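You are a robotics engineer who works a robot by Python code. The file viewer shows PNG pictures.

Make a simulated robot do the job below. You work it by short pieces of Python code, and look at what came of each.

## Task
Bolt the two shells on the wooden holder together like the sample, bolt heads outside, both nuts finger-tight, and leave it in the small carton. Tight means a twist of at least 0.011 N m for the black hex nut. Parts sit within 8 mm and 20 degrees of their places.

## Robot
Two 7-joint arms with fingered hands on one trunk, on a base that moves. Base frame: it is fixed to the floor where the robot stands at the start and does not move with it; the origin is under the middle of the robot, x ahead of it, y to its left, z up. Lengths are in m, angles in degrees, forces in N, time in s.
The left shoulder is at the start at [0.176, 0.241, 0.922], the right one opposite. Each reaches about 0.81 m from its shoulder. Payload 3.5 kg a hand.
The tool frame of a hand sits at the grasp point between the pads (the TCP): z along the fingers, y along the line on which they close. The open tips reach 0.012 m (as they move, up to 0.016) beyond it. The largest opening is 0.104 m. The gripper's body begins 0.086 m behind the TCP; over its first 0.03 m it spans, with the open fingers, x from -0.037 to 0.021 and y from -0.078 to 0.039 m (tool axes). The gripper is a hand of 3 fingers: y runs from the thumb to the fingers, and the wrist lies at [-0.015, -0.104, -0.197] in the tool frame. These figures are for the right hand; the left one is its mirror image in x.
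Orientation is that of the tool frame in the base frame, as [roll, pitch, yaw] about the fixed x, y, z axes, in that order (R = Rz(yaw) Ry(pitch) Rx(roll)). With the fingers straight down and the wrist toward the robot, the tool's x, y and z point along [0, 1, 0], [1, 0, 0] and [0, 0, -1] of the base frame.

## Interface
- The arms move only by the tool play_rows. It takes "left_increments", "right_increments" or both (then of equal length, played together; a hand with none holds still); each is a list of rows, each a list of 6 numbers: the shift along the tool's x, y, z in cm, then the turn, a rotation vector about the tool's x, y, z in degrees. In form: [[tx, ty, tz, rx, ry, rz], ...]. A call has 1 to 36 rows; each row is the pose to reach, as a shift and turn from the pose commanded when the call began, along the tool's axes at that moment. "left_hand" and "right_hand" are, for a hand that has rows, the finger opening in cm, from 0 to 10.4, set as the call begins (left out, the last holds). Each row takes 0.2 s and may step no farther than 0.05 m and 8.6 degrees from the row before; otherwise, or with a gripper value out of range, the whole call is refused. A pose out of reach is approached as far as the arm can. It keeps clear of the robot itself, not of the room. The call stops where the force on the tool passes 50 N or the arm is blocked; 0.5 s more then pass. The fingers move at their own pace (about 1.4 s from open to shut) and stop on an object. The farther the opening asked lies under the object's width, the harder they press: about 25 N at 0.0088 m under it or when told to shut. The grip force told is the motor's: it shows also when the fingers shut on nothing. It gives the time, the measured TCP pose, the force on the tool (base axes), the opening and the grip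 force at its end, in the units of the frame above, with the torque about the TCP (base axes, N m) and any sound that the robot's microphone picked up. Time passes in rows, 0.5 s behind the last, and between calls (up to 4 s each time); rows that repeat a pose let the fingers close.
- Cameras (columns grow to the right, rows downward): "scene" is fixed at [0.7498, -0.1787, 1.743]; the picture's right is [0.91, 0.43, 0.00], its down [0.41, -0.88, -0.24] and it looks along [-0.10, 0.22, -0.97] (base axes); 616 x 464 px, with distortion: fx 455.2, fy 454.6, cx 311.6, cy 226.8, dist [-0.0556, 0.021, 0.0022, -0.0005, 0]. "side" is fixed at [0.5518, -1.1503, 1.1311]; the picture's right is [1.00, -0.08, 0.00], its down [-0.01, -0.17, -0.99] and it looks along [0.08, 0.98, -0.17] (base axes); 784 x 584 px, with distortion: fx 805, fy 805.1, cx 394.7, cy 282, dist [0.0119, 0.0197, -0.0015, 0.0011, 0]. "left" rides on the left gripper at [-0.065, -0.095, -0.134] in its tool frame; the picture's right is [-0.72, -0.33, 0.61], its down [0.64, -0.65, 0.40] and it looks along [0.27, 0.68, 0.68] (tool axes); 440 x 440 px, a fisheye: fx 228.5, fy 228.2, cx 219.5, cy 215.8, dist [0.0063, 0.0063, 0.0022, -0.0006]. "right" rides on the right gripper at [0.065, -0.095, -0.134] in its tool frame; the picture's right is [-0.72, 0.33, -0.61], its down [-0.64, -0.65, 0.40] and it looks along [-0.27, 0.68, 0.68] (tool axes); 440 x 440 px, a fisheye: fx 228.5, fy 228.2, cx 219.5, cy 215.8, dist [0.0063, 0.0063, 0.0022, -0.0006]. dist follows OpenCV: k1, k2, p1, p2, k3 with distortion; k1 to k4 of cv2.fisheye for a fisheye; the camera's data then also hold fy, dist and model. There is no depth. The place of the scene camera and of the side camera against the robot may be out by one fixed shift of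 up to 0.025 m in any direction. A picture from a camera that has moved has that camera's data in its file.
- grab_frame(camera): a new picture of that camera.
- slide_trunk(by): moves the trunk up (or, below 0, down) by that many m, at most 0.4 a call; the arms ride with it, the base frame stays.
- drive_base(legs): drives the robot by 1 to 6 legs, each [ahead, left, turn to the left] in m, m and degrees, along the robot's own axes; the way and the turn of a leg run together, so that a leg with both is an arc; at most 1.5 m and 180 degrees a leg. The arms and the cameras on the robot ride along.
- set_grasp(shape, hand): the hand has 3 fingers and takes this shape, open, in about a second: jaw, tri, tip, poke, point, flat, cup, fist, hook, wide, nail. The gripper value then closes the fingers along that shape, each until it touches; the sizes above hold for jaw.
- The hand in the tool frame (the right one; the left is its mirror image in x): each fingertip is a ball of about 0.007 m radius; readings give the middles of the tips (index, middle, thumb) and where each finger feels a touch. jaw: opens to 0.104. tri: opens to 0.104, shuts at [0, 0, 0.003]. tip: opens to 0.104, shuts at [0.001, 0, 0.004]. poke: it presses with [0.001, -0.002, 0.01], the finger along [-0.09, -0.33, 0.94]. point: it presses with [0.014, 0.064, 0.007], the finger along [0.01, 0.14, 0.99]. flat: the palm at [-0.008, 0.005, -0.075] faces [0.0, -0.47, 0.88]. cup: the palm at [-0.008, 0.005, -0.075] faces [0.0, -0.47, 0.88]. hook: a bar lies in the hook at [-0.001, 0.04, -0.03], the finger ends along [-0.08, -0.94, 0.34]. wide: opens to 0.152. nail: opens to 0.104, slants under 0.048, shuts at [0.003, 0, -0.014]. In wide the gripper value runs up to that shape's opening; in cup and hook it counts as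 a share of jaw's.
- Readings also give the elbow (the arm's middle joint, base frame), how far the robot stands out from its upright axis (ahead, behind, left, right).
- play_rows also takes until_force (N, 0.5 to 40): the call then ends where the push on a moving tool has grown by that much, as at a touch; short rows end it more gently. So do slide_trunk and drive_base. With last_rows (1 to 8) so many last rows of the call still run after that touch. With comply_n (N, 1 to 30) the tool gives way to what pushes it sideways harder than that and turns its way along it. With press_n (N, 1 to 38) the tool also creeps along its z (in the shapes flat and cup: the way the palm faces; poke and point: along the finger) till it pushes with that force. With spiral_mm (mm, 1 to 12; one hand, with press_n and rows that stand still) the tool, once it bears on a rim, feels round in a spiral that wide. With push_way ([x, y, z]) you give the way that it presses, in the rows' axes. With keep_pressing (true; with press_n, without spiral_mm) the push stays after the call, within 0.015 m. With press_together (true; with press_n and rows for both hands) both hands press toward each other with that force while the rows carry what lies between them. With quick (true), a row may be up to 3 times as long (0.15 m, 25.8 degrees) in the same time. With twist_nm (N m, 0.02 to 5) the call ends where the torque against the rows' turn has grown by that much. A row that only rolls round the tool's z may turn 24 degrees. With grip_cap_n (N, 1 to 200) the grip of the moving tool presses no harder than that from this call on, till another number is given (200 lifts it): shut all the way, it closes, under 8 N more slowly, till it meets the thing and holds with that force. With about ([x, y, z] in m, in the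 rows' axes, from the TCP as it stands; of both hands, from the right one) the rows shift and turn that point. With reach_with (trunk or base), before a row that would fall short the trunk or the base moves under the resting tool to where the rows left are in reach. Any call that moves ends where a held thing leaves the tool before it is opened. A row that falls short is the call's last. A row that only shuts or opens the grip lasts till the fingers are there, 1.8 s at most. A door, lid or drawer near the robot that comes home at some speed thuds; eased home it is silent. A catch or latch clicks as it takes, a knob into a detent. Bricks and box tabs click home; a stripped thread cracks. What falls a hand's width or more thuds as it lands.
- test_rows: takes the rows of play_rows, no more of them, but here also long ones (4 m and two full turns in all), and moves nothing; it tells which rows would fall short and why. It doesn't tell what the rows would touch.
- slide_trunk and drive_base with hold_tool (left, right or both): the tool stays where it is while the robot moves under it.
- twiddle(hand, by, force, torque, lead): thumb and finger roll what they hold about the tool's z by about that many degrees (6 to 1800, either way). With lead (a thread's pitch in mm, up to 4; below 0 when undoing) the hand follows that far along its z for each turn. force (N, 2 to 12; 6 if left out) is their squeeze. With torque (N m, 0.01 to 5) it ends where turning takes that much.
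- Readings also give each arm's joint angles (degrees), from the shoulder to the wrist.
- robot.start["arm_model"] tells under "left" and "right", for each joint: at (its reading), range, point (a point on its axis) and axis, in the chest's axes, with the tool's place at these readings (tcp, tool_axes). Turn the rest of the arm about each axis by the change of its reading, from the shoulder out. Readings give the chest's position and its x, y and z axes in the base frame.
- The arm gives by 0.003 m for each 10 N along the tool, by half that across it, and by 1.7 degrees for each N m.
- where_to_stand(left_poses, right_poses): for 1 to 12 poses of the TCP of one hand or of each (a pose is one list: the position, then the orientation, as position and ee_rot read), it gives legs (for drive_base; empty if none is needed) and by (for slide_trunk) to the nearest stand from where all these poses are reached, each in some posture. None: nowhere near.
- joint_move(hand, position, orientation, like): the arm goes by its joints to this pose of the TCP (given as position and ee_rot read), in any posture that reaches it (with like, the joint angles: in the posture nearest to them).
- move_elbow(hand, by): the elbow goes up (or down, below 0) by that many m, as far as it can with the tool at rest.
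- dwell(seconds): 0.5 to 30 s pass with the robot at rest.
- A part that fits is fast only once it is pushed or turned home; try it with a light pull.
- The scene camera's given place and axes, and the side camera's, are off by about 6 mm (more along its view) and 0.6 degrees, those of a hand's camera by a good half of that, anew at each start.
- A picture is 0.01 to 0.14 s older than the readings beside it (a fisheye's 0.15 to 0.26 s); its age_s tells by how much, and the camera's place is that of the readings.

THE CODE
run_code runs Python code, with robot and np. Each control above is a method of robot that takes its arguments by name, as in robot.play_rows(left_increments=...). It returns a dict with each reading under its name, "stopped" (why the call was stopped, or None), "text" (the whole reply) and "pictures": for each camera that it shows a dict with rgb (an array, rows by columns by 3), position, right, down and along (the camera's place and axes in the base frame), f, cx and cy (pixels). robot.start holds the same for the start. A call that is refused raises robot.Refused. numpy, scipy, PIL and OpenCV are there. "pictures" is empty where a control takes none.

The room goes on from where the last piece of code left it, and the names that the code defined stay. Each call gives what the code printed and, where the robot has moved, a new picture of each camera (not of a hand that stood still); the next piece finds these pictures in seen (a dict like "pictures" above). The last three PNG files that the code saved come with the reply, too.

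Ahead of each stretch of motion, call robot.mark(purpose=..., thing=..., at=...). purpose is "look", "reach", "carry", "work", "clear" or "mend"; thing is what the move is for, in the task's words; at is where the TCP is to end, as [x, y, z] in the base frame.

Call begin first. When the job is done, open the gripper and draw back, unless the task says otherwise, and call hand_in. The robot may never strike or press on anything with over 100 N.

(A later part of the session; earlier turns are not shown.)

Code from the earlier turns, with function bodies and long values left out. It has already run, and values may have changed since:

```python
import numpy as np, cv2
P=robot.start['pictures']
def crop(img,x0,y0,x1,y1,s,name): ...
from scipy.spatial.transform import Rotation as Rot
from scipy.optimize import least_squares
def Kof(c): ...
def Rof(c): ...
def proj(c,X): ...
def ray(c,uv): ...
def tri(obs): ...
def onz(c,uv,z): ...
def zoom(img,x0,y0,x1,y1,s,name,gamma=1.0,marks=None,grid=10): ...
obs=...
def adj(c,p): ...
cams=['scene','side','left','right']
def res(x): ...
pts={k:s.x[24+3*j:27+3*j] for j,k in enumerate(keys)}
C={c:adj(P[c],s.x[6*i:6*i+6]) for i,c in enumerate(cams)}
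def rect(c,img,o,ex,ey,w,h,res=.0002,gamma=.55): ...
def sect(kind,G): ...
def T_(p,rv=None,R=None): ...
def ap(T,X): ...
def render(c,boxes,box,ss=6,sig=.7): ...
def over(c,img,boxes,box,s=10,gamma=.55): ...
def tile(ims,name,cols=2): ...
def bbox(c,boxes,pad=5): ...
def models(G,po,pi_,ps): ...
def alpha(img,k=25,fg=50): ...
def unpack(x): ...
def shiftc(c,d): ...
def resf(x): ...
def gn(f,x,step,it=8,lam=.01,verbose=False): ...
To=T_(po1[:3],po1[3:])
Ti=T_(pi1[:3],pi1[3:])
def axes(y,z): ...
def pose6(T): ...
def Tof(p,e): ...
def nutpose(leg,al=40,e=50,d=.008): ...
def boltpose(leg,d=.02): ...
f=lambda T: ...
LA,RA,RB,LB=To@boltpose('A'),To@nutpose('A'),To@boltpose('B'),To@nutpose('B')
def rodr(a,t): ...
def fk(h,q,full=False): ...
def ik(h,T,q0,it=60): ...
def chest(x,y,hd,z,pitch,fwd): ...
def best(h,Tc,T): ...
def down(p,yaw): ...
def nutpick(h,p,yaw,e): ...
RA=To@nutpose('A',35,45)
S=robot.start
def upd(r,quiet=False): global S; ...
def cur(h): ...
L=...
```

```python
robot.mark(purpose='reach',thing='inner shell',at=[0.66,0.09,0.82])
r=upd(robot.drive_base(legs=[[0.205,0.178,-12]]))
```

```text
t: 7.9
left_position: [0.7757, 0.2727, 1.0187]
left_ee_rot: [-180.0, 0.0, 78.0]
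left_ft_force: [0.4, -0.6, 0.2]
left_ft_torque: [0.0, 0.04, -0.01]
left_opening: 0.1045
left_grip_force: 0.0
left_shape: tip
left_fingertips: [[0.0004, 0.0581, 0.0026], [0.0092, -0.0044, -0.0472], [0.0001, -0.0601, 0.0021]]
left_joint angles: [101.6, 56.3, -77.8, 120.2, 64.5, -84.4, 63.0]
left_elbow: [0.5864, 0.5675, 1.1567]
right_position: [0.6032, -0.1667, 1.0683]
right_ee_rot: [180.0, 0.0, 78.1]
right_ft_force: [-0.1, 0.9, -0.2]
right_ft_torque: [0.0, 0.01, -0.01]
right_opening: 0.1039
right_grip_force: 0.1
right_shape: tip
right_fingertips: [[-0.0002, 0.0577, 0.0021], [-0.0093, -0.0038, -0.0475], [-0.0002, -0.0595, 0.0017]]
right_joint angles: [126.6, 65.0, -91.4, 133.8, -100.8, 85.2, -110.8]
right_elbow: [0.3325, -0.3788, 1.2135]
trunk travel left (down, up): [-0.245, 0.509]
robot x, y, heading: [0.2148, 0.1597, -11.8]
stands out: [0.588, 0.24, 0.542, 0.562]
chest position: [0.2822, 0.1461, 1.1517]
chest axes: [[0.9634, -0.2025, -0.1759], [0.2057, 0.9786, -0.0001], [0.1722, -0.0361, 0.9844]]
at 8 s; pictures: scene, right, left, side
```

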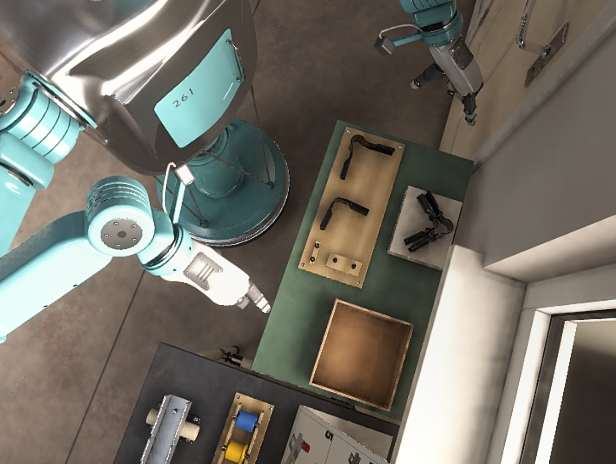

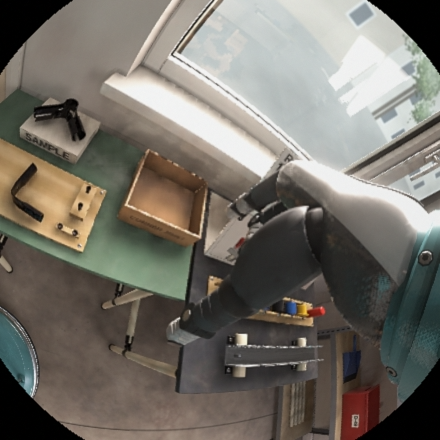

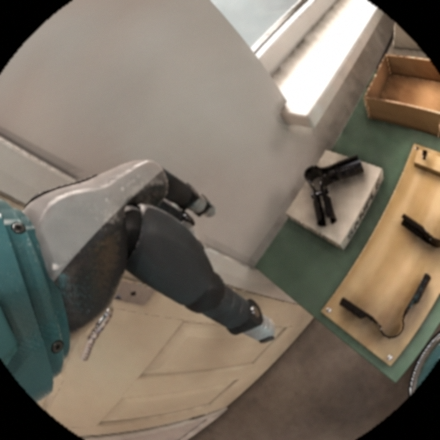

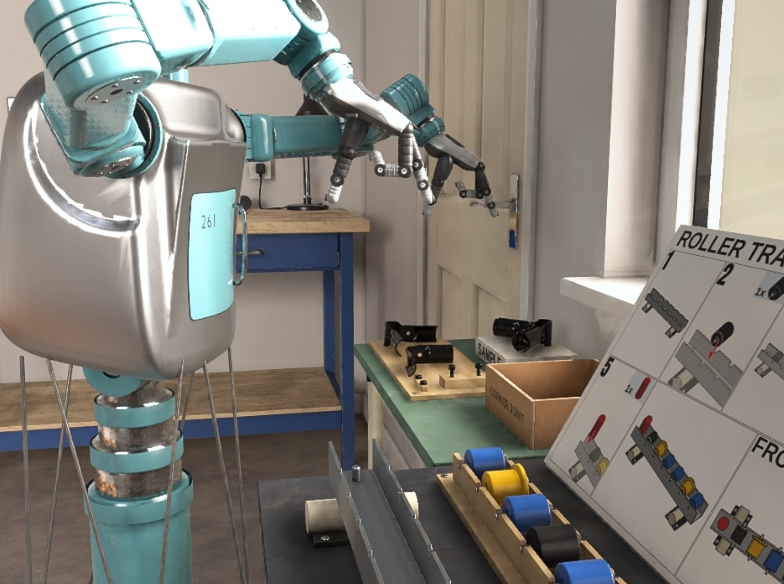

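```python
from scipy.spatial.transform import Slerp
CMD={h:cur(h) for h in('left','right')}
LOG=[]
def rel(T0,T):
    D=np.linalg.inv(T0)@T;return [float(v) for v in np.r_[D[:3,3]*100,np.degrees(Rot.from_matrix(D[:3,:3]).as_rotvec())]]
def dist(A,B):return np.linalg.norm(A[:3,3]-B[:3,3]),np.degrees(np.linalg.norm(Rot.from_matrix(A[:3,:3].T@B[:3,:3]).as_rotvec()))
def dense(T0,wps,v,w,blend):
    Ts=[T0]+list(wps);c=[max(dist(a,b)[0]/v,dist(a,b)[1]/w,1e-6) for a,b in zip(Ts[:-1],Ts[1:])];s=np.r_[0,np.cumsum(c)]
    ps=np.array([t[:3,3] for t in Ts]);sl=Slerp(s,Rot.from_matrix([t[:3,:3] for t in Ts]))
    def at(u):
        u=min(max(u,0),1)*s[-1];b=min(blend,u,s[-1]-u);us=np.clip(u+b*np.linspace(-1,1,9),0,s[-1])
        return T_([np.interp(us,s,ps[:,i]).mean() for i in range(3)],R=sl(us).mean().as_matrix())
    return at,s[-1]
def plan(left=None,right=None,v=.03,w=6.,n=None,blend=.8,ease=True):
    D={h:dense(CMD[h],wp if isinstance(wp,list) else [wp],v,w,blend) for h,wp in(('left',left),('right',right)) if wp is not None}
    N=n or int(np.ceil(max(d[1] for d in D.values())*(1.15 if ease else 1)))+(1 if ease else 0);N=max(N,1)
    u=np.arange(1,N+1)/N
    if ease and N>2:
        sp=np.minimum(1,np.minimum(np.arange(N)+1,N-np.arange(N))/max(1.5,N*.15+1));u=np.cumsum(sp)/sp.sum()
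    return {h:[d[0](x) for x in u] for h,d in D.items()}
def test(**k):
    Pn=plan(**k);o=robot.test_rows(**{h+'_increments':[rel(CMD[h],T) for T in Ts] for h,Ts in Pn.items()});print(len(list(Pn.values())[0]),o['text']);return o
def brief(hs=('left','right')):
    for h in hs:
        e=rel(CMD[h],cur(h))
        print(h,'pos',S[h+'_position'],'rot',S[h+'_ee_rot'],'F',S[h+'_ft_force'],'M',S[h+'_ft_torque'],'open',S[h+'_opening'],'grip',S[h+'_grip_force'],'\n   tips',S[h+'_fingertips'],'q',S[h+'_joint angles'],'err(tool mm,deg)',np.round(np.r_[np.array(e[:3])*10,e[3:]],1))
KNOWN=set(robot.start)
def extra(r):
    for k,v in r.items():
        if k not in KNOWN:print('  +',k,':',v)
    if r['stopped']:print('STOPPED:',r['stopped'])
def go(left=None,right=None,lo=None,ro=None,v=.03,w=6.,n=None,blend=.8,ease=True,hold=0,**kw):
    Pn=plan(left,right,v,w,n,blend,ease);a={}
    for h,Ts in Pn.items():a[h+'_increments']=[rel(CMD[h],T) for T in Ts+[Ts[-1]]*hold]
    if lo is not None:a['left_hand']=lo
    if ro is not None:a['right_hand']=ro
    r=upd(robot.play_rows(**a,**kw),True);LOG.append(r['text'])
    for h,Ts in Pn.items():CMD[h]=Ts[-1] if not(r['stopped'] or 'press_n' in kw or 'comply_n' in kw) else cur(h)
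    print('t',r['t']);extra(r);brief(list(Pn));return r
def sh_(T,d):T=T.copy();T[:3,3]+=d;return T
def shz(T,d):return T@T_(d,[0,0,0])
tl=down(ap(Ti,[.01,-.01,.008])+[0,0,.055],-46);tr=nutpick('right',[.665,-.115,.895],60,68)
test(left=tl,right=tr);
```

```text
16 every row is in reach
left fingertips at the last pose, as now bent (base frame): [[0.702, 0.051, 0.868], [0.665, 0.102, 0.917], [0.62, 0.136, 0.868]]
right fingertips at the last pose, as now bent (base frame): [[0.694, -0.065, 0.895], [0.655, -0.113, 0.944], [0.635, -0.167, 0.895]]
at 8 s; pictures: scene, side
```

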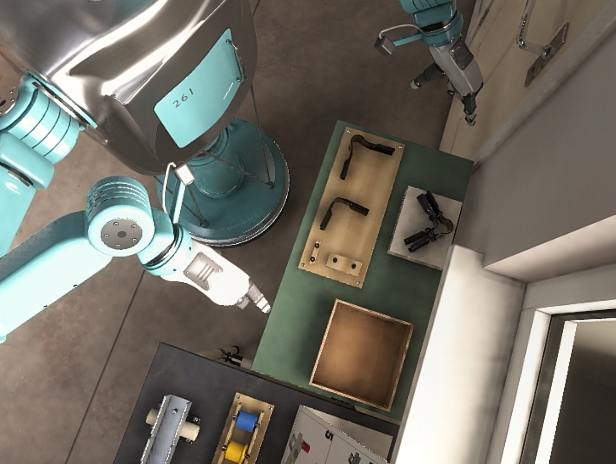

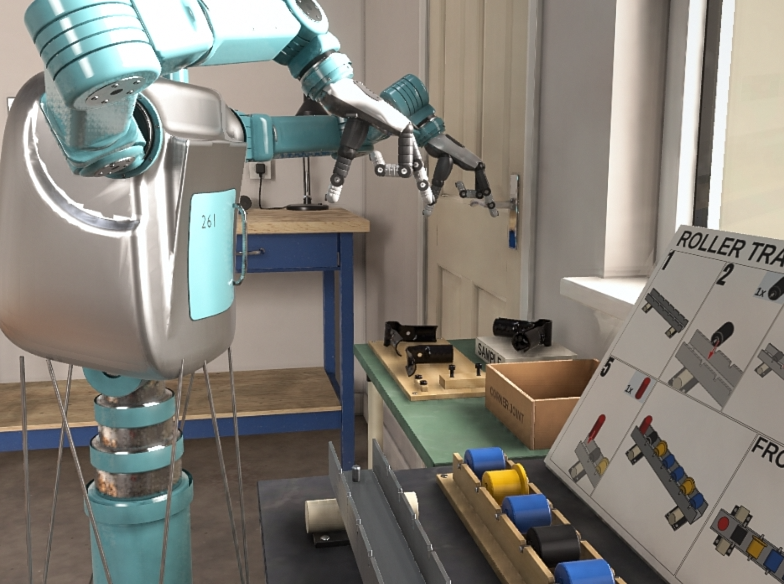

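```python
VIEWS=[]
def keep(tag,pics=None,names=('left','right','scene','side')):
    V={}
    for c in names:
        p=robot.grab_frame(camera=c)['pictures'][c];V[c]=p
    V['tag']=tag;V['S']=dict(S);VIEWS.append(V);return V
V0=dict(P);V0['S']=dict(robot.start);V0['tag']='start';VIEWS.append(V0)
V1=keep('stand A')
robot.mark(purpose='reach',thing='inner shell',at=[float(v) for v in tl[:3,3]])
go(left=tl,right=tr,lo=1.6,ro=2.0)
V2=keep('hover')
```

```text
t 11.6
  + left joints allow a turn about the tool's z of : [210.0, -120.0]
  + right joints allow a turn about the tool's z of : [50.0, 0.0]
left pos [0.6623, 0.0936, 0.8697] rot [-180.0, -0.2, 44.3] F [0.1, -0.5, 0.0] M [-0.01, -0.01, -0.01] open 0.0132 grip 0.0 
   tips [[0.0002, 0.0143, 0.0039], [0.0092, -0.0044, -0.0472], [0.0005, -0.0152, 0.0029]] q [84.9, 32.2, -91.0, 122.8, 41.9, -70.4, 62.8] err(tool mm,deg) [ 0.3 -0.1 -0.3  0.   0.2 -0.3]
right pos [0.6635, -0.1143, 0.897] rot [179.9, 22.0, 149.9] F [0.4, -0.4, -0.5] M [0.04, 0.0, 0.0] open 0.0213 grip 0.1 
   tips [[0.0004, 0.0171, 0.0042], [-0.0093, -0.0038, -0.0475], [0.0, -0.0174, 0.0032]] q [121.2, 54.5, -129.2, 123.5, -120.7, 27.8, -172.7] err(tool mm,deg) [ 0.8 -0.1 -2.5 -0.1 -0.   0.1]
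at 12 s; pictures: scene, right, left, side
```

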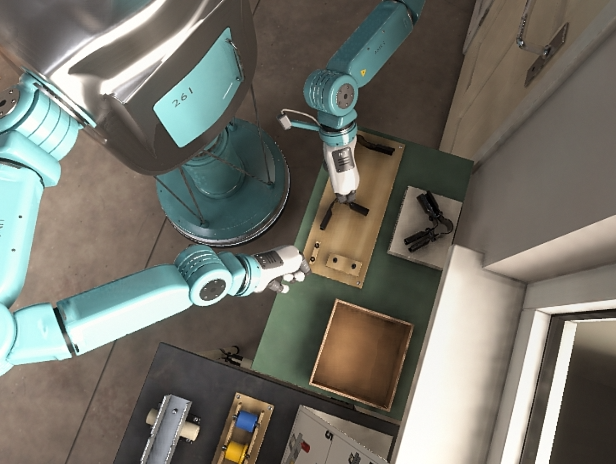

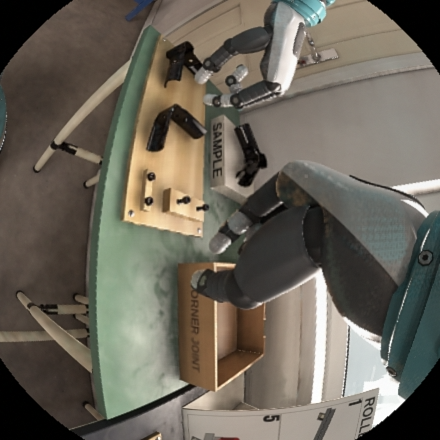

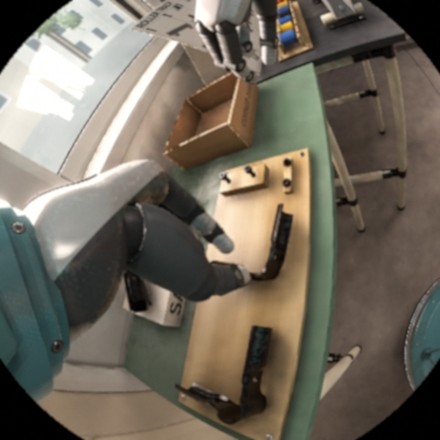

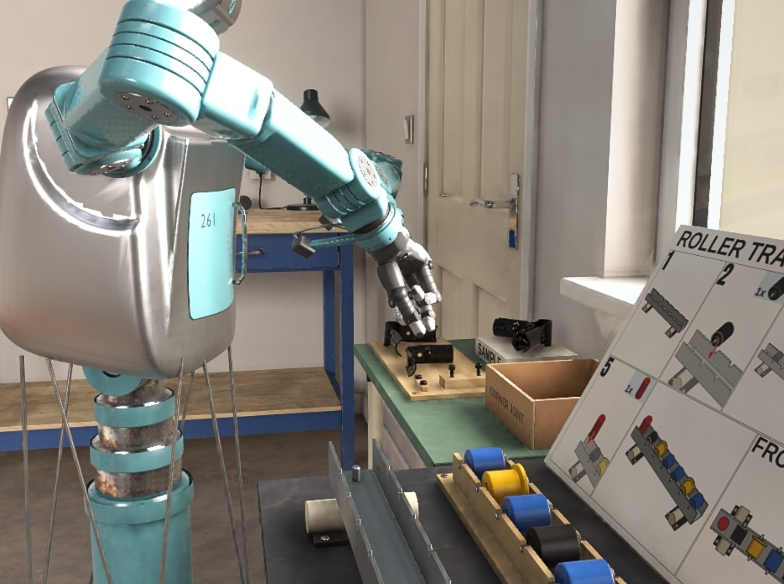

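```python
tile([zoom(V2['right']['rgb'],130,160,215,230,10,None,.7),zoom(V2['left']['rgb'],213,145,308,205,9,None,.7)],'a.png')
zoom(V2['right']['rgb'],140,0,330,200,6,'b.png',.6)
zoom(V2['left']['rgb'],160,190,310,440,5,'c.png',.6);
```

```text
at 12 s; pictures: a.png, b.png, c.png
```

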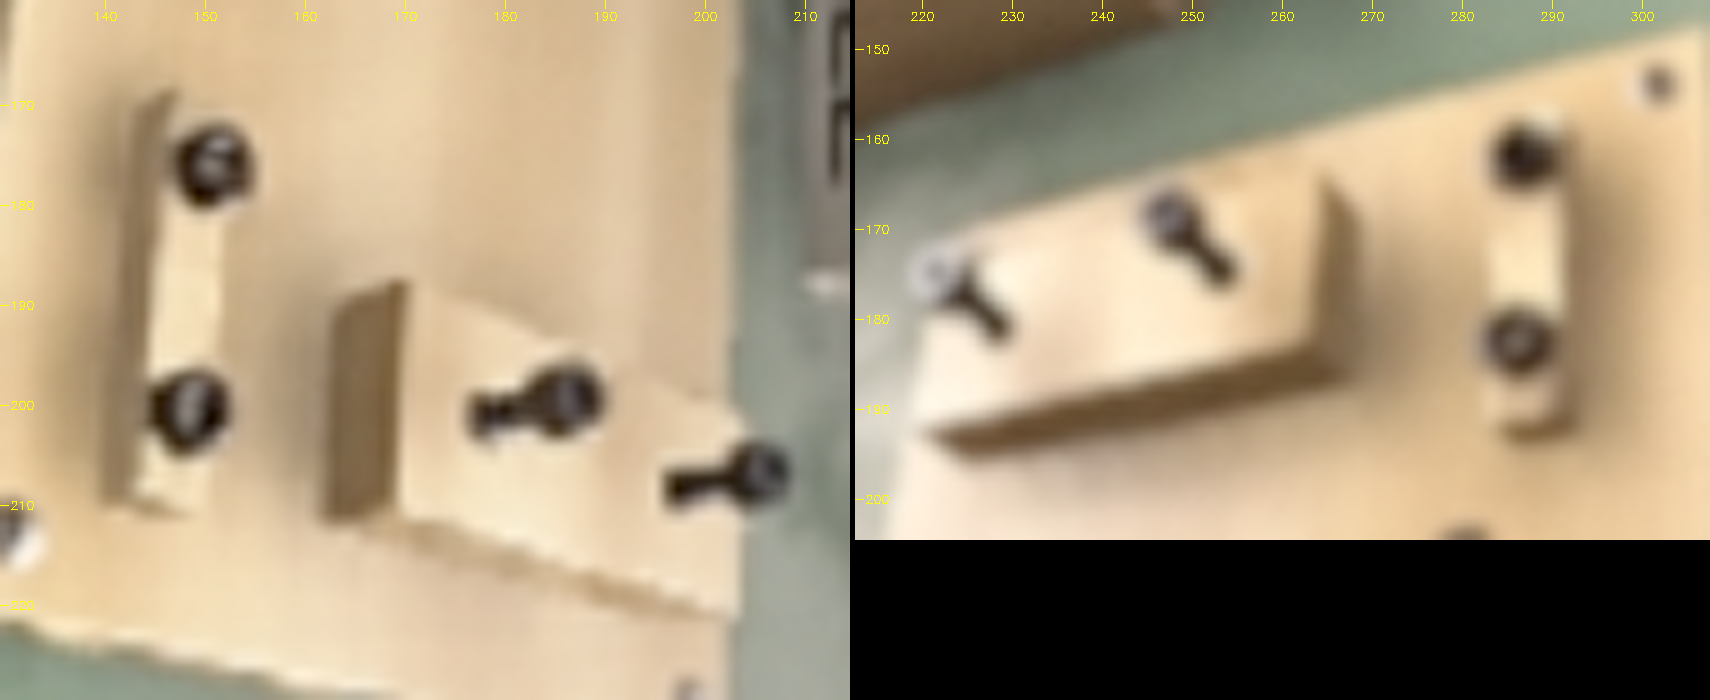

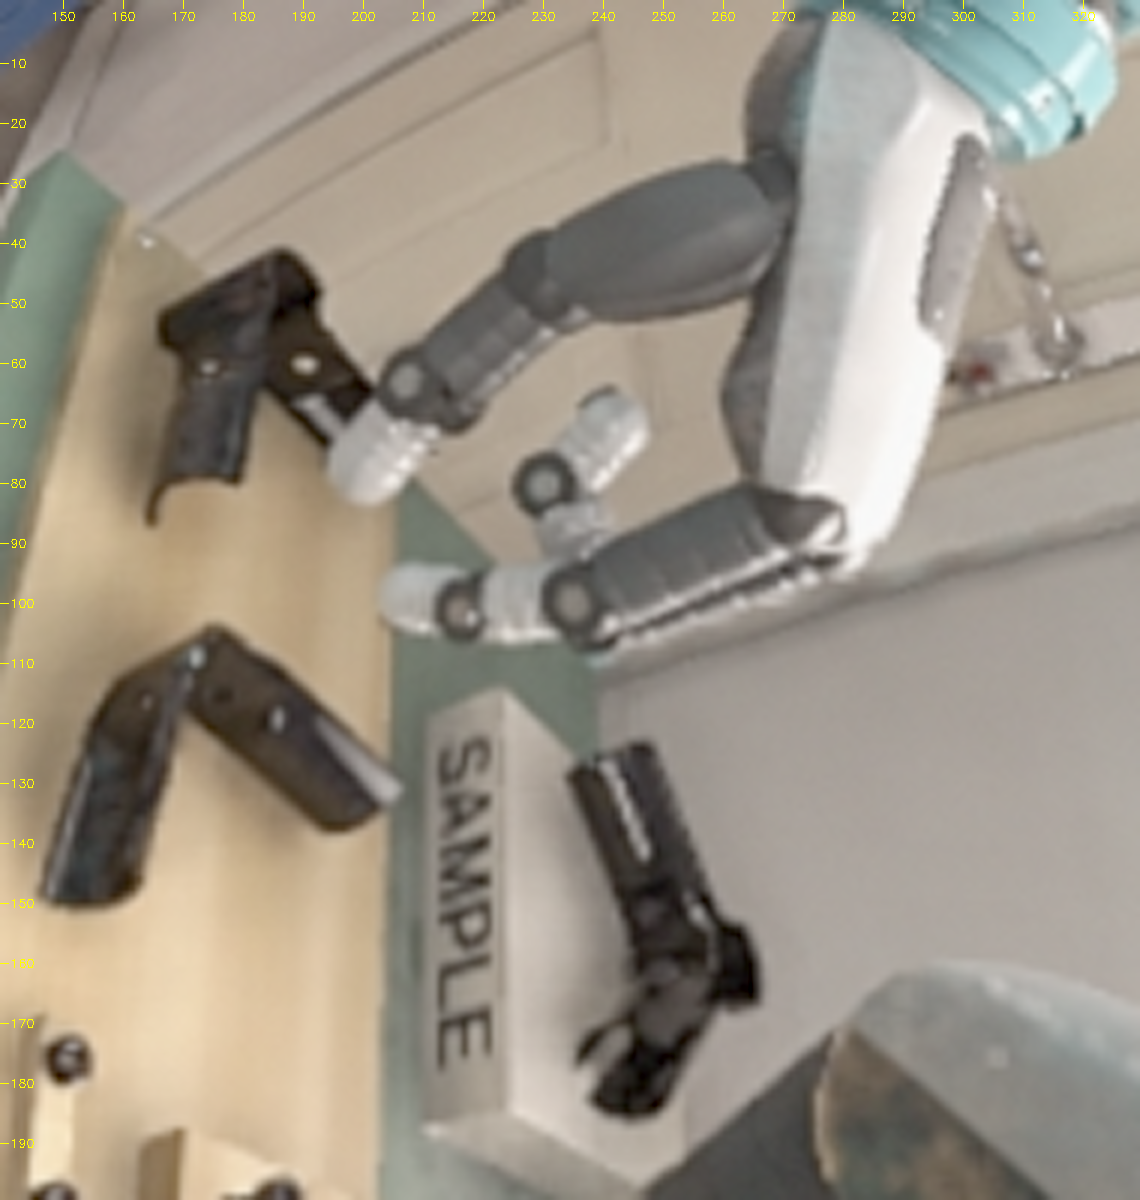

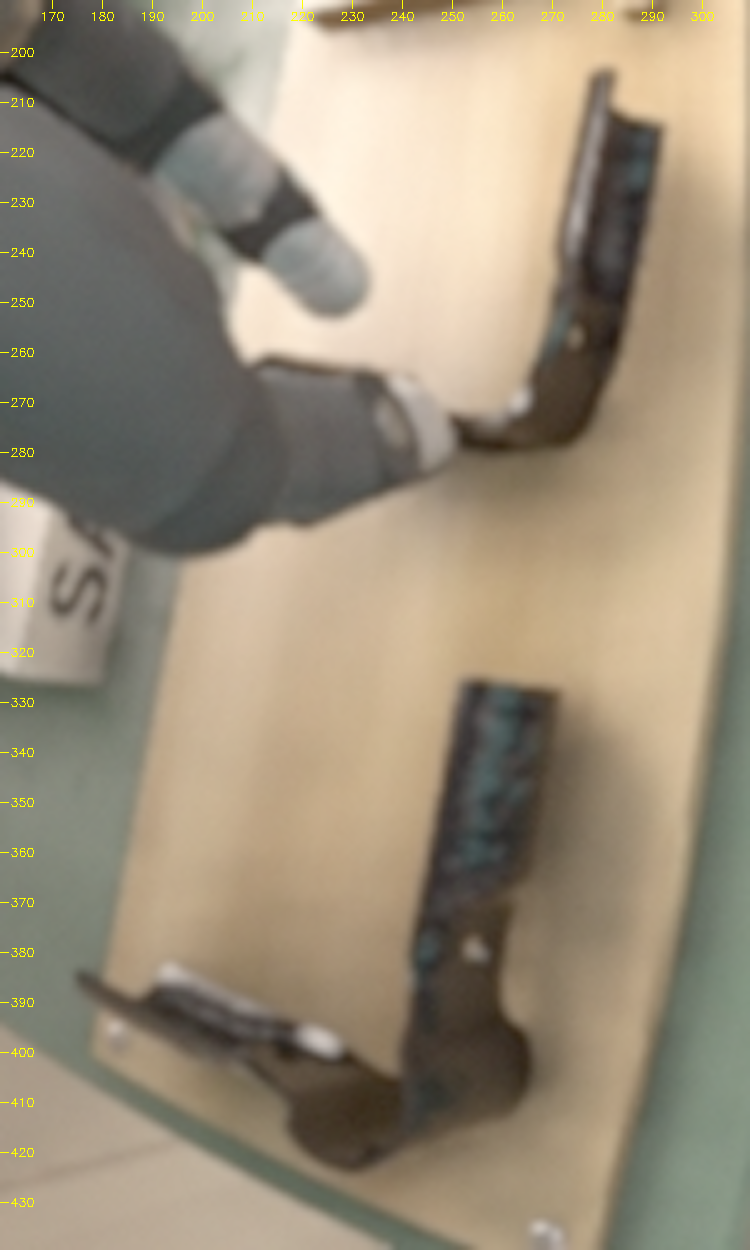

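```python
pts['oA']=ap(To,[.028,.006,0]);pts['oB']=ap(To,[-.006,-.028,0]);pts['iA']=ap(Ti,[.028,-.006,0]);pts['iB']=ap(Ti,[.006,-.028,0])
def patch(c,uv,lab,r=11,s=9,gamma=.7):
    x,y=int(round(uv[0])),int(round(uv[1]));im=cv2.copyMakeBorder(c['rgb'],40,40,40,40,cv2.BORDER_CONSTANT)
    a=zoom(im,x-r+40,y-r+40,x+r+41,y+r+41,s,None,gamma,grid=0)
    for k in range(-r,r+1):
        if (x+k)%5==0:cv2.line(a,(int((k+r+.5)*s),0),(int((k+r+.5)*s),6),(255,0,0),1);cv2.putText(a,str(x+k),(int((k+r+.5)*s)-11,17),0,.35,(255,0,0),1)
        if (y+k)%5==0:cv2.line(a,(0,int((k+r+.5)*s)),(6,int((k+r+.5)*s)),(255,0,0),1);cv2.putText(a,str(y+k),(8,int((k+r+.5)*s)+4),0,.35,(255,0,0),1)
    cv2.putText(a,lab,(40,a.shape[0]-5),0,.45,(0,0,255),1);cv2.circle(a,(int((uv[0]-x+r+.5)*s),int((uv[1]-y+r+.5)*s)),1,(0,255,0),-1);return a
ims=[]
for vi in(1,2):
    for h in('left','right'):
        c=VIEWS[vi][h]
        for k in['sNL','sFL','sNR','sFR','n1','n2','b1','b2','oA','oB','iA','iB','pNL','pNR']:
            uv=proj(c,pts[k])[0]
            if 3<uv[0]<437 and 3<uv[1]<437:ims.append(patch(c,uv,f'{vi}{h[0]} {k}'))
tile(ims,'a.png',7)
```

```text
at 12 s; pictures: a.png
```

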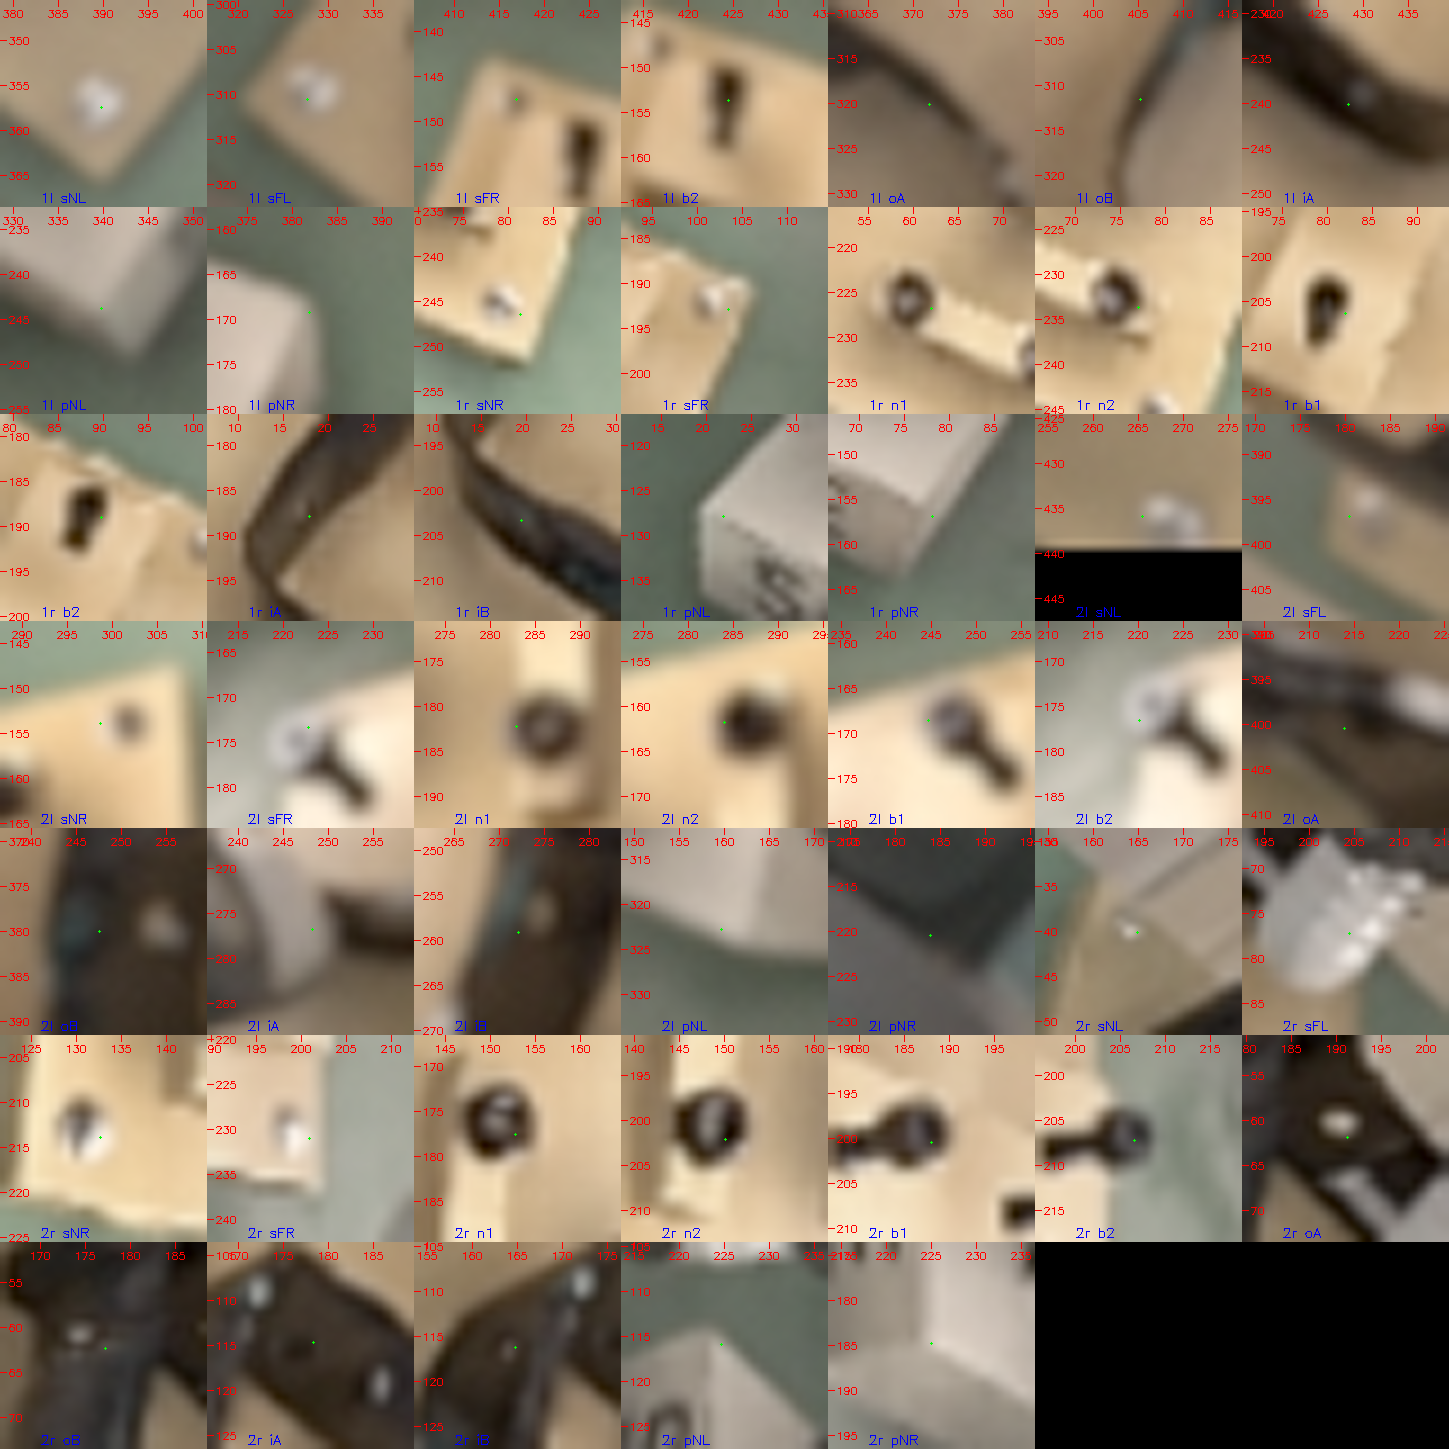

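```python
def camT(c):return T_(c['position'],R=Rof(c).T)
def toolT(V,h):return Tof(V['S'][h+'_position'],V['S'][h+'_ee_rot'])
for h in('left','right'):
    for V in VIEWS:
        D=np.linalg.inv(toolT(V,h))@camT(V[h]);print(h,(D[:3,3]*1000).round(2),np.degrees(Rot.from_matrix(D[:3,:3]).as_rotvec()).round(2))
OB=[(0,c,k,uv) for k,o in obs.items() for c,uv in o.items()]
def add(vi,c,**d):
    for k,uv in d.items():OB.append((vi,c,k,uv))
add(0,'side',oA=(407.7,332.8),iA=(419.3,354.4));add(0,'right',oB=(41.5,98.5));add(0,'left',oB=(286.5,223.9),iB=(332.9,175.9))
add(1,'left',sNL=(389.3,356.9),sFL=(328.2,309.5),sFR=(416.5,147.8),b2=(424.3,152.6),cNL=(389.8,365.8))
add(1,'right',sNR=(79.2,245.1),sFR=(101.4,191.6),n1=(59.5,225.8),n2=(74.5,232.6),b1=(80.2,204.8),b2=(88.4,187.9),cNR=(82.3,251.8),pNL=(19.6,127.1),pNR=(76.6,155.8))
add(2,'left',sNL=(268.3,436.4),sFL=(182.4,396.0),sNR=(301.2,153.9),n1=(286.1,182.6),n2=(286.7,161.7),b1=(247.9,168.7),b2=(222.5,175.5),oB=(254.3,379.2),iB=(274.3,256.8),cNR=(307.5,147.6))
add(2,'right',sNL=(163.8,39.8),sNR=(130.8,213),sFR=(198.8,230.2),n1=(150.8,176.2),n2=(148.3,200.7),b1=(186.0,199.6),b2=(205.5,206.8),oA=(190.2,60.2),oB=(174.3,60.8),iA=(176.3,115.3),iB=(163.8,116.3),pNL=(223.2,114),pNR=(224.8,185))
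# fingertip balls: (view,camera,hand,tip index,uv)
TIPS=[(2,'left','left',0,(225.6,244.8)),(2,'right','left',0,(208.3,99.3)),(2,'right','left',2,(201.2,76.8))]
zoom(V2['right']['rgb'],180,205,270,310,8,'a.png',.7,marks=proj(V2['right'],ap(toolT(V2,'right'),S['right_fingertips'])))
zoom(V2['left']['rgb'],190,0,290,100,8,'b.png',.7,marks=proj(V2['left'],ap(toolT(V2,'right'),S['right_fingertips'])))
zoom(V2['side']['rgb'],380,270,460,350,10,'c.png',.7,marks=np.r_[proj(C['side'],ap(toolT(V2,'right'),S['right_fingertips'])),proj(C['side'],ap(toolT(V2,'left'),S['left_fingertips']))]);
```

```text
left [ -64.5  -95.9 -133.4] [ -38.84  -47.82 -134.43]
left [ -65.23  -95.73 -134.1 ] [ -38.91  -47.95 -134.49]
left [ -64.83  -94.88 -134.03] [ -38.84  -47.94 -134.32]
right [  64.9  -94.5 -134.8] [-38.73  47.91 134.34]
right [  65.7  -95.6 -136.6] [-38.7   47.77 134.32]
right [  64.32  -93.29 -133.79] [-38.93  47.98 134.32]
at 12 s; pictures: a.png, b.png, c.png
```

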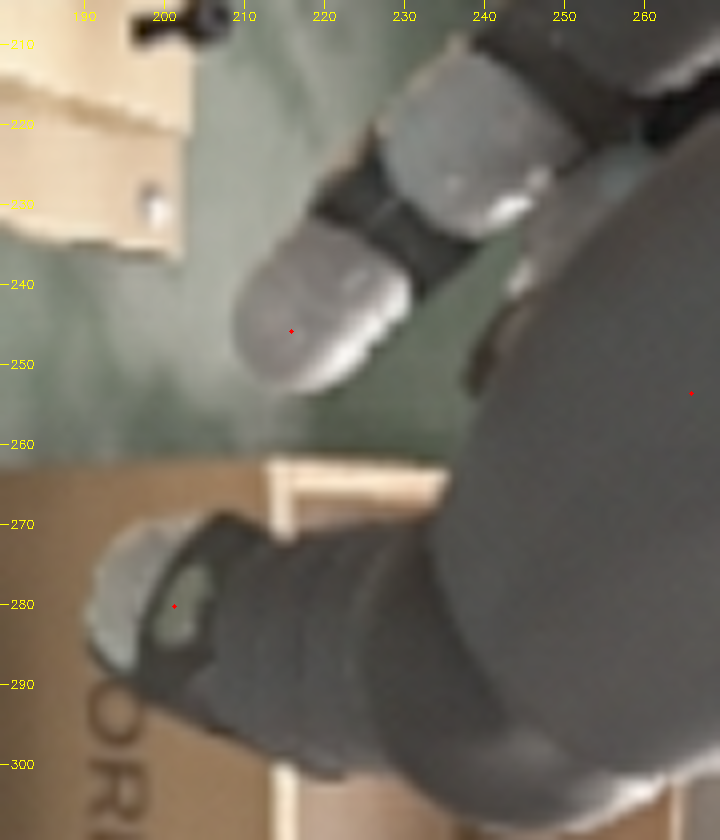

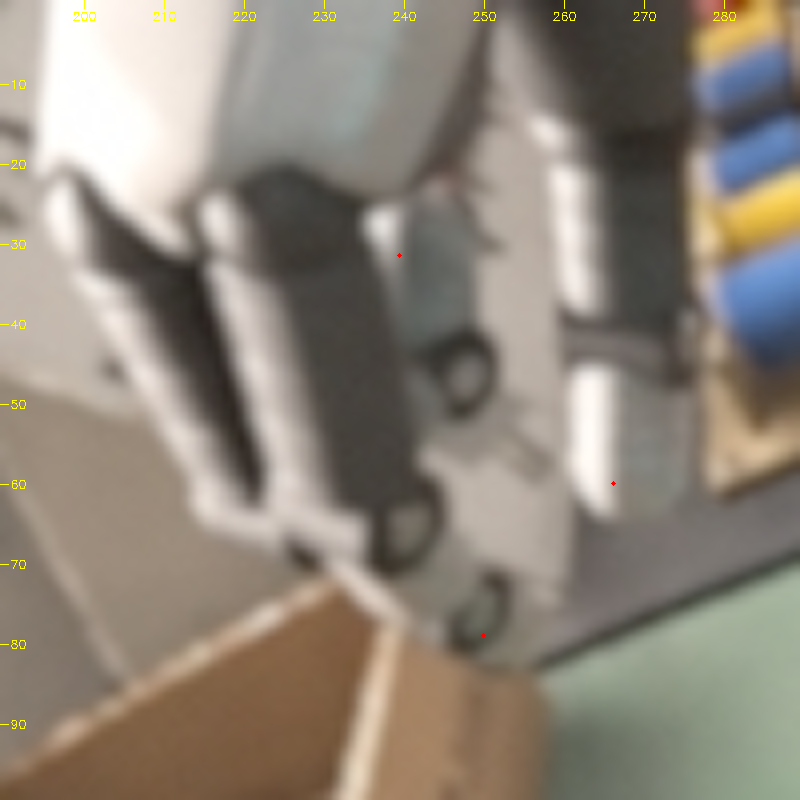

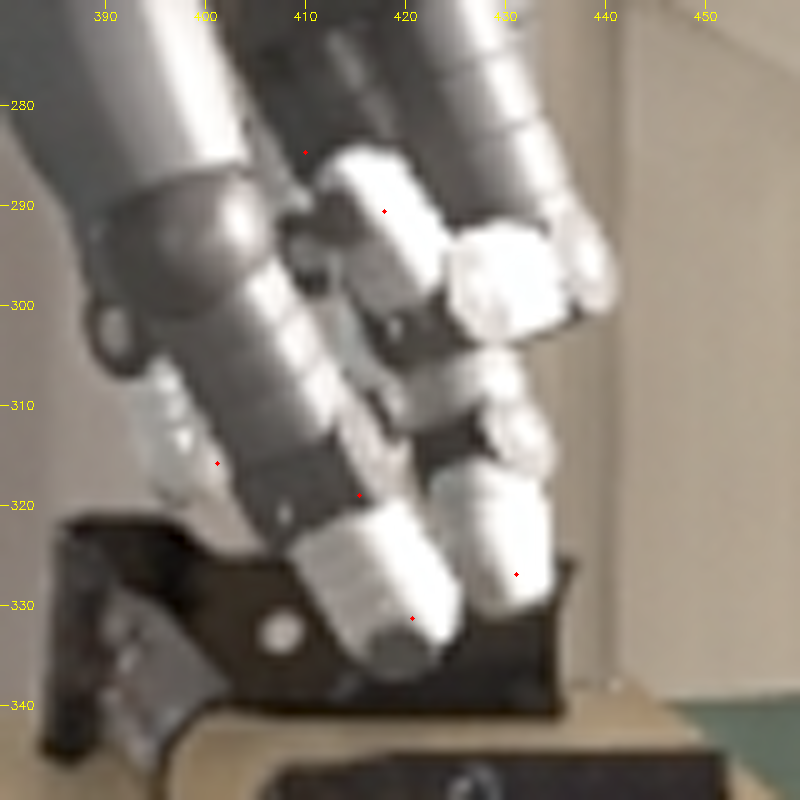

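```python
TIPS+=[(2,'right','right',0,(216.8,245.6)),(2,'side','right',0,(429.,325.3)),(2,'side','right',2,(419,331))]
Rm=Rot.from_rotvec(np.radians([-38.82,47.90,134.37])).as_matrix();Mx=np.diag([-1.,1,1])
MOUNT={'right':T_([.065,-.095,-.134],R=Rm),'left':T_([-.065,-.095,-.134],R=Mx@Rm@Mx)}
def tcpc(V,h):return camT(V[h])@np.linalg.inv(MOUNT[h])
def setT(c,T):
    c=dict(c);c['position']=T[:3,3];c['right'],c['down'],c['along']=T[:3,:3].T;return c
CAL={c:np.zeros(6) for c in cams}
def cal(V,c,p=None,n=None):
    p=CAL[c] if p is None else p
    T=camT(V[c])@T_(p[:3],p[3:])
    if n is not None:T[:3,3]+=n
    return setT(V[c],T)
def BA(show=True):
    ks=sorted({o[2] for o in OB});hv=sorted({(o[0],o[1]) for o in OB+TIPS if o[1] in('left','right')});n0=24+3*len(ks)
    def res(x,det=False):
        r=[];D=[];cc={}
        for i,c in enumerate(cams):
            p=x[6*i:6*i+6];sp,sr=((.015,.008) if i<2 else (.002,.004));r+=list(p[:3]/sp)+list(p[3:]/sr)
        r+=list(x[n0:]/.0003)
        def gc(vi,c):
            if (vi,c) not in cc:
                i=cams.index(c);j=hv.index((vi,c)) if (vi,c) in hv else None
                cc[vi,c]=cal(VIEWS[vi],c,x[6*i:6*i+6],None if j is None else x[n0+3*j:n0+3*j+3])
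            return cc[vi,c]
        for vi,c,k,uv in OB:
            j=ks.index(k);e=proj(gc(vi,c),x[24+3*j:27+3*j])[0]-uv;r+=list(e/.45);D.append((vi,c,k,e))
        for vi,c,h,t,uv in TIPS:
            V=VIEWS[vi];e=proj(gc(vi,c),ap(tcpc(V,h),V['S'][h+'_fingertips'][t]))[0]-uv;r+=list(e/.7);D.append((vi,c,h+str(t),e))
        return D if det else np.array(r)
    x0=np.r_[np.concatenate([CAL[c] for c in cams]),np.concatenate([pts[k] for k in ks]),np.zeros(3*len(hv))]
    s=least_squares(res,x0,loss='soft_l1',f_scale=1.5)
    for i,c in enumerate(cams):CAL[c]=s.x[6*i:6*i+6]
    for j,k in enumerate(ks):pts[k]=s.x[24+3*j:27+3*j]
    if show:
        print('cost',s.cost,len(s.fun))
        for c in cams:print(c,(CAL[c][:3]*1000).round(1),np.degrees(CAL[c][3:]).round(2))
        for k in ks:print(k,(pts[k]*1000).round(1))
        print([(vi,c,k,e.round(1).tolist()) for vi,c,k,e in res(s.x,True) if abs(e).max()>.9]);print((s.x[n0:].reshape(-1,3)*1000).round(1).tolist())
BA()
for h in('left','right'):print(h,np.round(rel(CMD[h],tcpc(V2,h)),2))
```

```text
cost 48.30145085317744 230
scene [-8.6 -0.5  7.2] [-0.44 -0.34 -0.21]
side [-10.5   4.4   3.2] [ 0.2  -0.16  0.13]
left [-3.   2.3  2.4] [-0.23 -0.05 -0.13]
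right [0.6 0.3 4.7] [-0.05 -0.   -0.09]
b1 [714.8 -27.7 815.9]
b2 [754.8 -22.5 815.8]
cNL [607.8 265.7 785.7]
cNR [650.5 -71.1 786.7]
iA [682.1  95.3 802.9]
iB [660.9  75.5 803.6]
n1 [667.5 -13.2 798.5]
n2 [671.2 -43.3 798.4]
oA [677.8 240.7 805. ]
oB [646.3 196.7 804.8]
pNL [790.1 187.  808.8]
pNR [808.   39.7 808.9]
sFL [739.4 273.3 786.7]
sFR [779.7 -45.9 788.3]
sNL [618.2 257.6 786.9]
sNR [657.7 -61.1 788.3]
[(0, 'left', 'b2', [-0.1, -1.4]), (0, 'left', 'pNL', [-0.2, 0.9]), (2, 'right', 'left2', [-0.6, 1.4]), (2, 'side', 'right0', [1.2, -0.1]), (2, 'side', 'right2', [0.9, -1.3])]
[[0.0, 0.1, -0.0], [-0.1, -0.1, 0.0], [-0.1, -0.1, -0.0], [0.1, 0.0, 0.1], [0.2, 0.0, 0.0], [0.0, 0.0, -0.1]]
left [ 0.04  0.01 -0.05 -0.04  0.22 -0.27]
right [-0.01  0.18 -0.25 -0.15 -0.06  0.1 ]
at 12 s; pictures: none, as the robot has not moved
```

```python
c=cal(V2,'right');Tl=tcpc(V2,'left')
def intool(c,uv,T,x):
    o,d=ray(c,uv);Ti_=np.linalg.inv(T);o=ap(Ti_,o);d=Ti_[:3,:3]@d;return (o+d*(x-o[0])/d[0])*1000
for nm,uv,x in[('i tip',(208.3,99.3),0),('i end',(203,99),0),('DIP',(215.5,101),-.010),('PIP',(235,100),-.015),('MCP',(273,87),-.014),('t tip',(201.2,76.8),0),('IP',(207,63.5),-.011),('tMCP',(229,45),-.005),('tbase',(268,33),-.005),('mDIP',(230,80),.003),('mtip',(242,69),.009)]:
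    print(nm,intool(c,uv,Tl,x).round(1))
Tr=tcpc(V2,'right');cs=cal(V2,'side');cl=cal(V2,'left');cr=cal(V2,'right')
print(ap(np.linalg.inv(Tr),[cs['position'],cl['position']]).round(2),ap(np.linalg.inv(Tl),[cr['position']]).round(2))
X,r=tri([(cs,np.array((399.,293.5))),(cr,np.array((240.,284.)))]);print('thumb MCP',ap(np.linalg.inv(Tr),X)*1000,r)
X,r=tri([(cs,np.array((410.,317.5))),(cr,np.array((208.,281.)))]);print('thumb IP',ap(np.linalg.inv(Tr),X)*1000,r)
X,r=tri([(cs,np.array((427.,314.))),(cr,np.array((229.,231.5)))]);print('index DIP',ap(np.linalg.inv(Tr),X)*1000,r)
zoom(V2['right']['rgb'],188,25,288,115,11,'a.png',.8);
```

```text
i tip [ 0.  14.9  2.9]
i end [ 0.  11.6  9.7]
DIP [-10.   22.6 -10.1]
PIP [-15.   31.3 -35.3]
MCP [-14.   32.  -80.2]
t tip [  0.  -16.3   1.1]
IP [-11.  -24.6 -17.6]
tMCP [ -5.  -35.9 -49.1]
tbase [ -5.  -30.3 -95.8]
mDIP [  3.    2.8 -31.6]
mtip [  9.   -5.7 -48.7]
[[-0.47 -0.96 -0.06]
 [ 0.16  0.14 -0.18]] [[-0.26  0.07 -0.13]]
thumb MCP [  3.05209521 -34.57490779 -49.45557661] [array([-0.6,  1.1]), array([ 3.2, -0.2])]
thumb IP [  4.06110439 -25.41407074 -15.92185286] [array([-0.4,  0.5]), array([ 1.2, -0. ])]
index DIP [  2.3769918   23.39072432 -10.90749665] [array([-0.1,  0.2]), array([ 0.4, -0. ])]
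at 12 s; pictures: a.png
```

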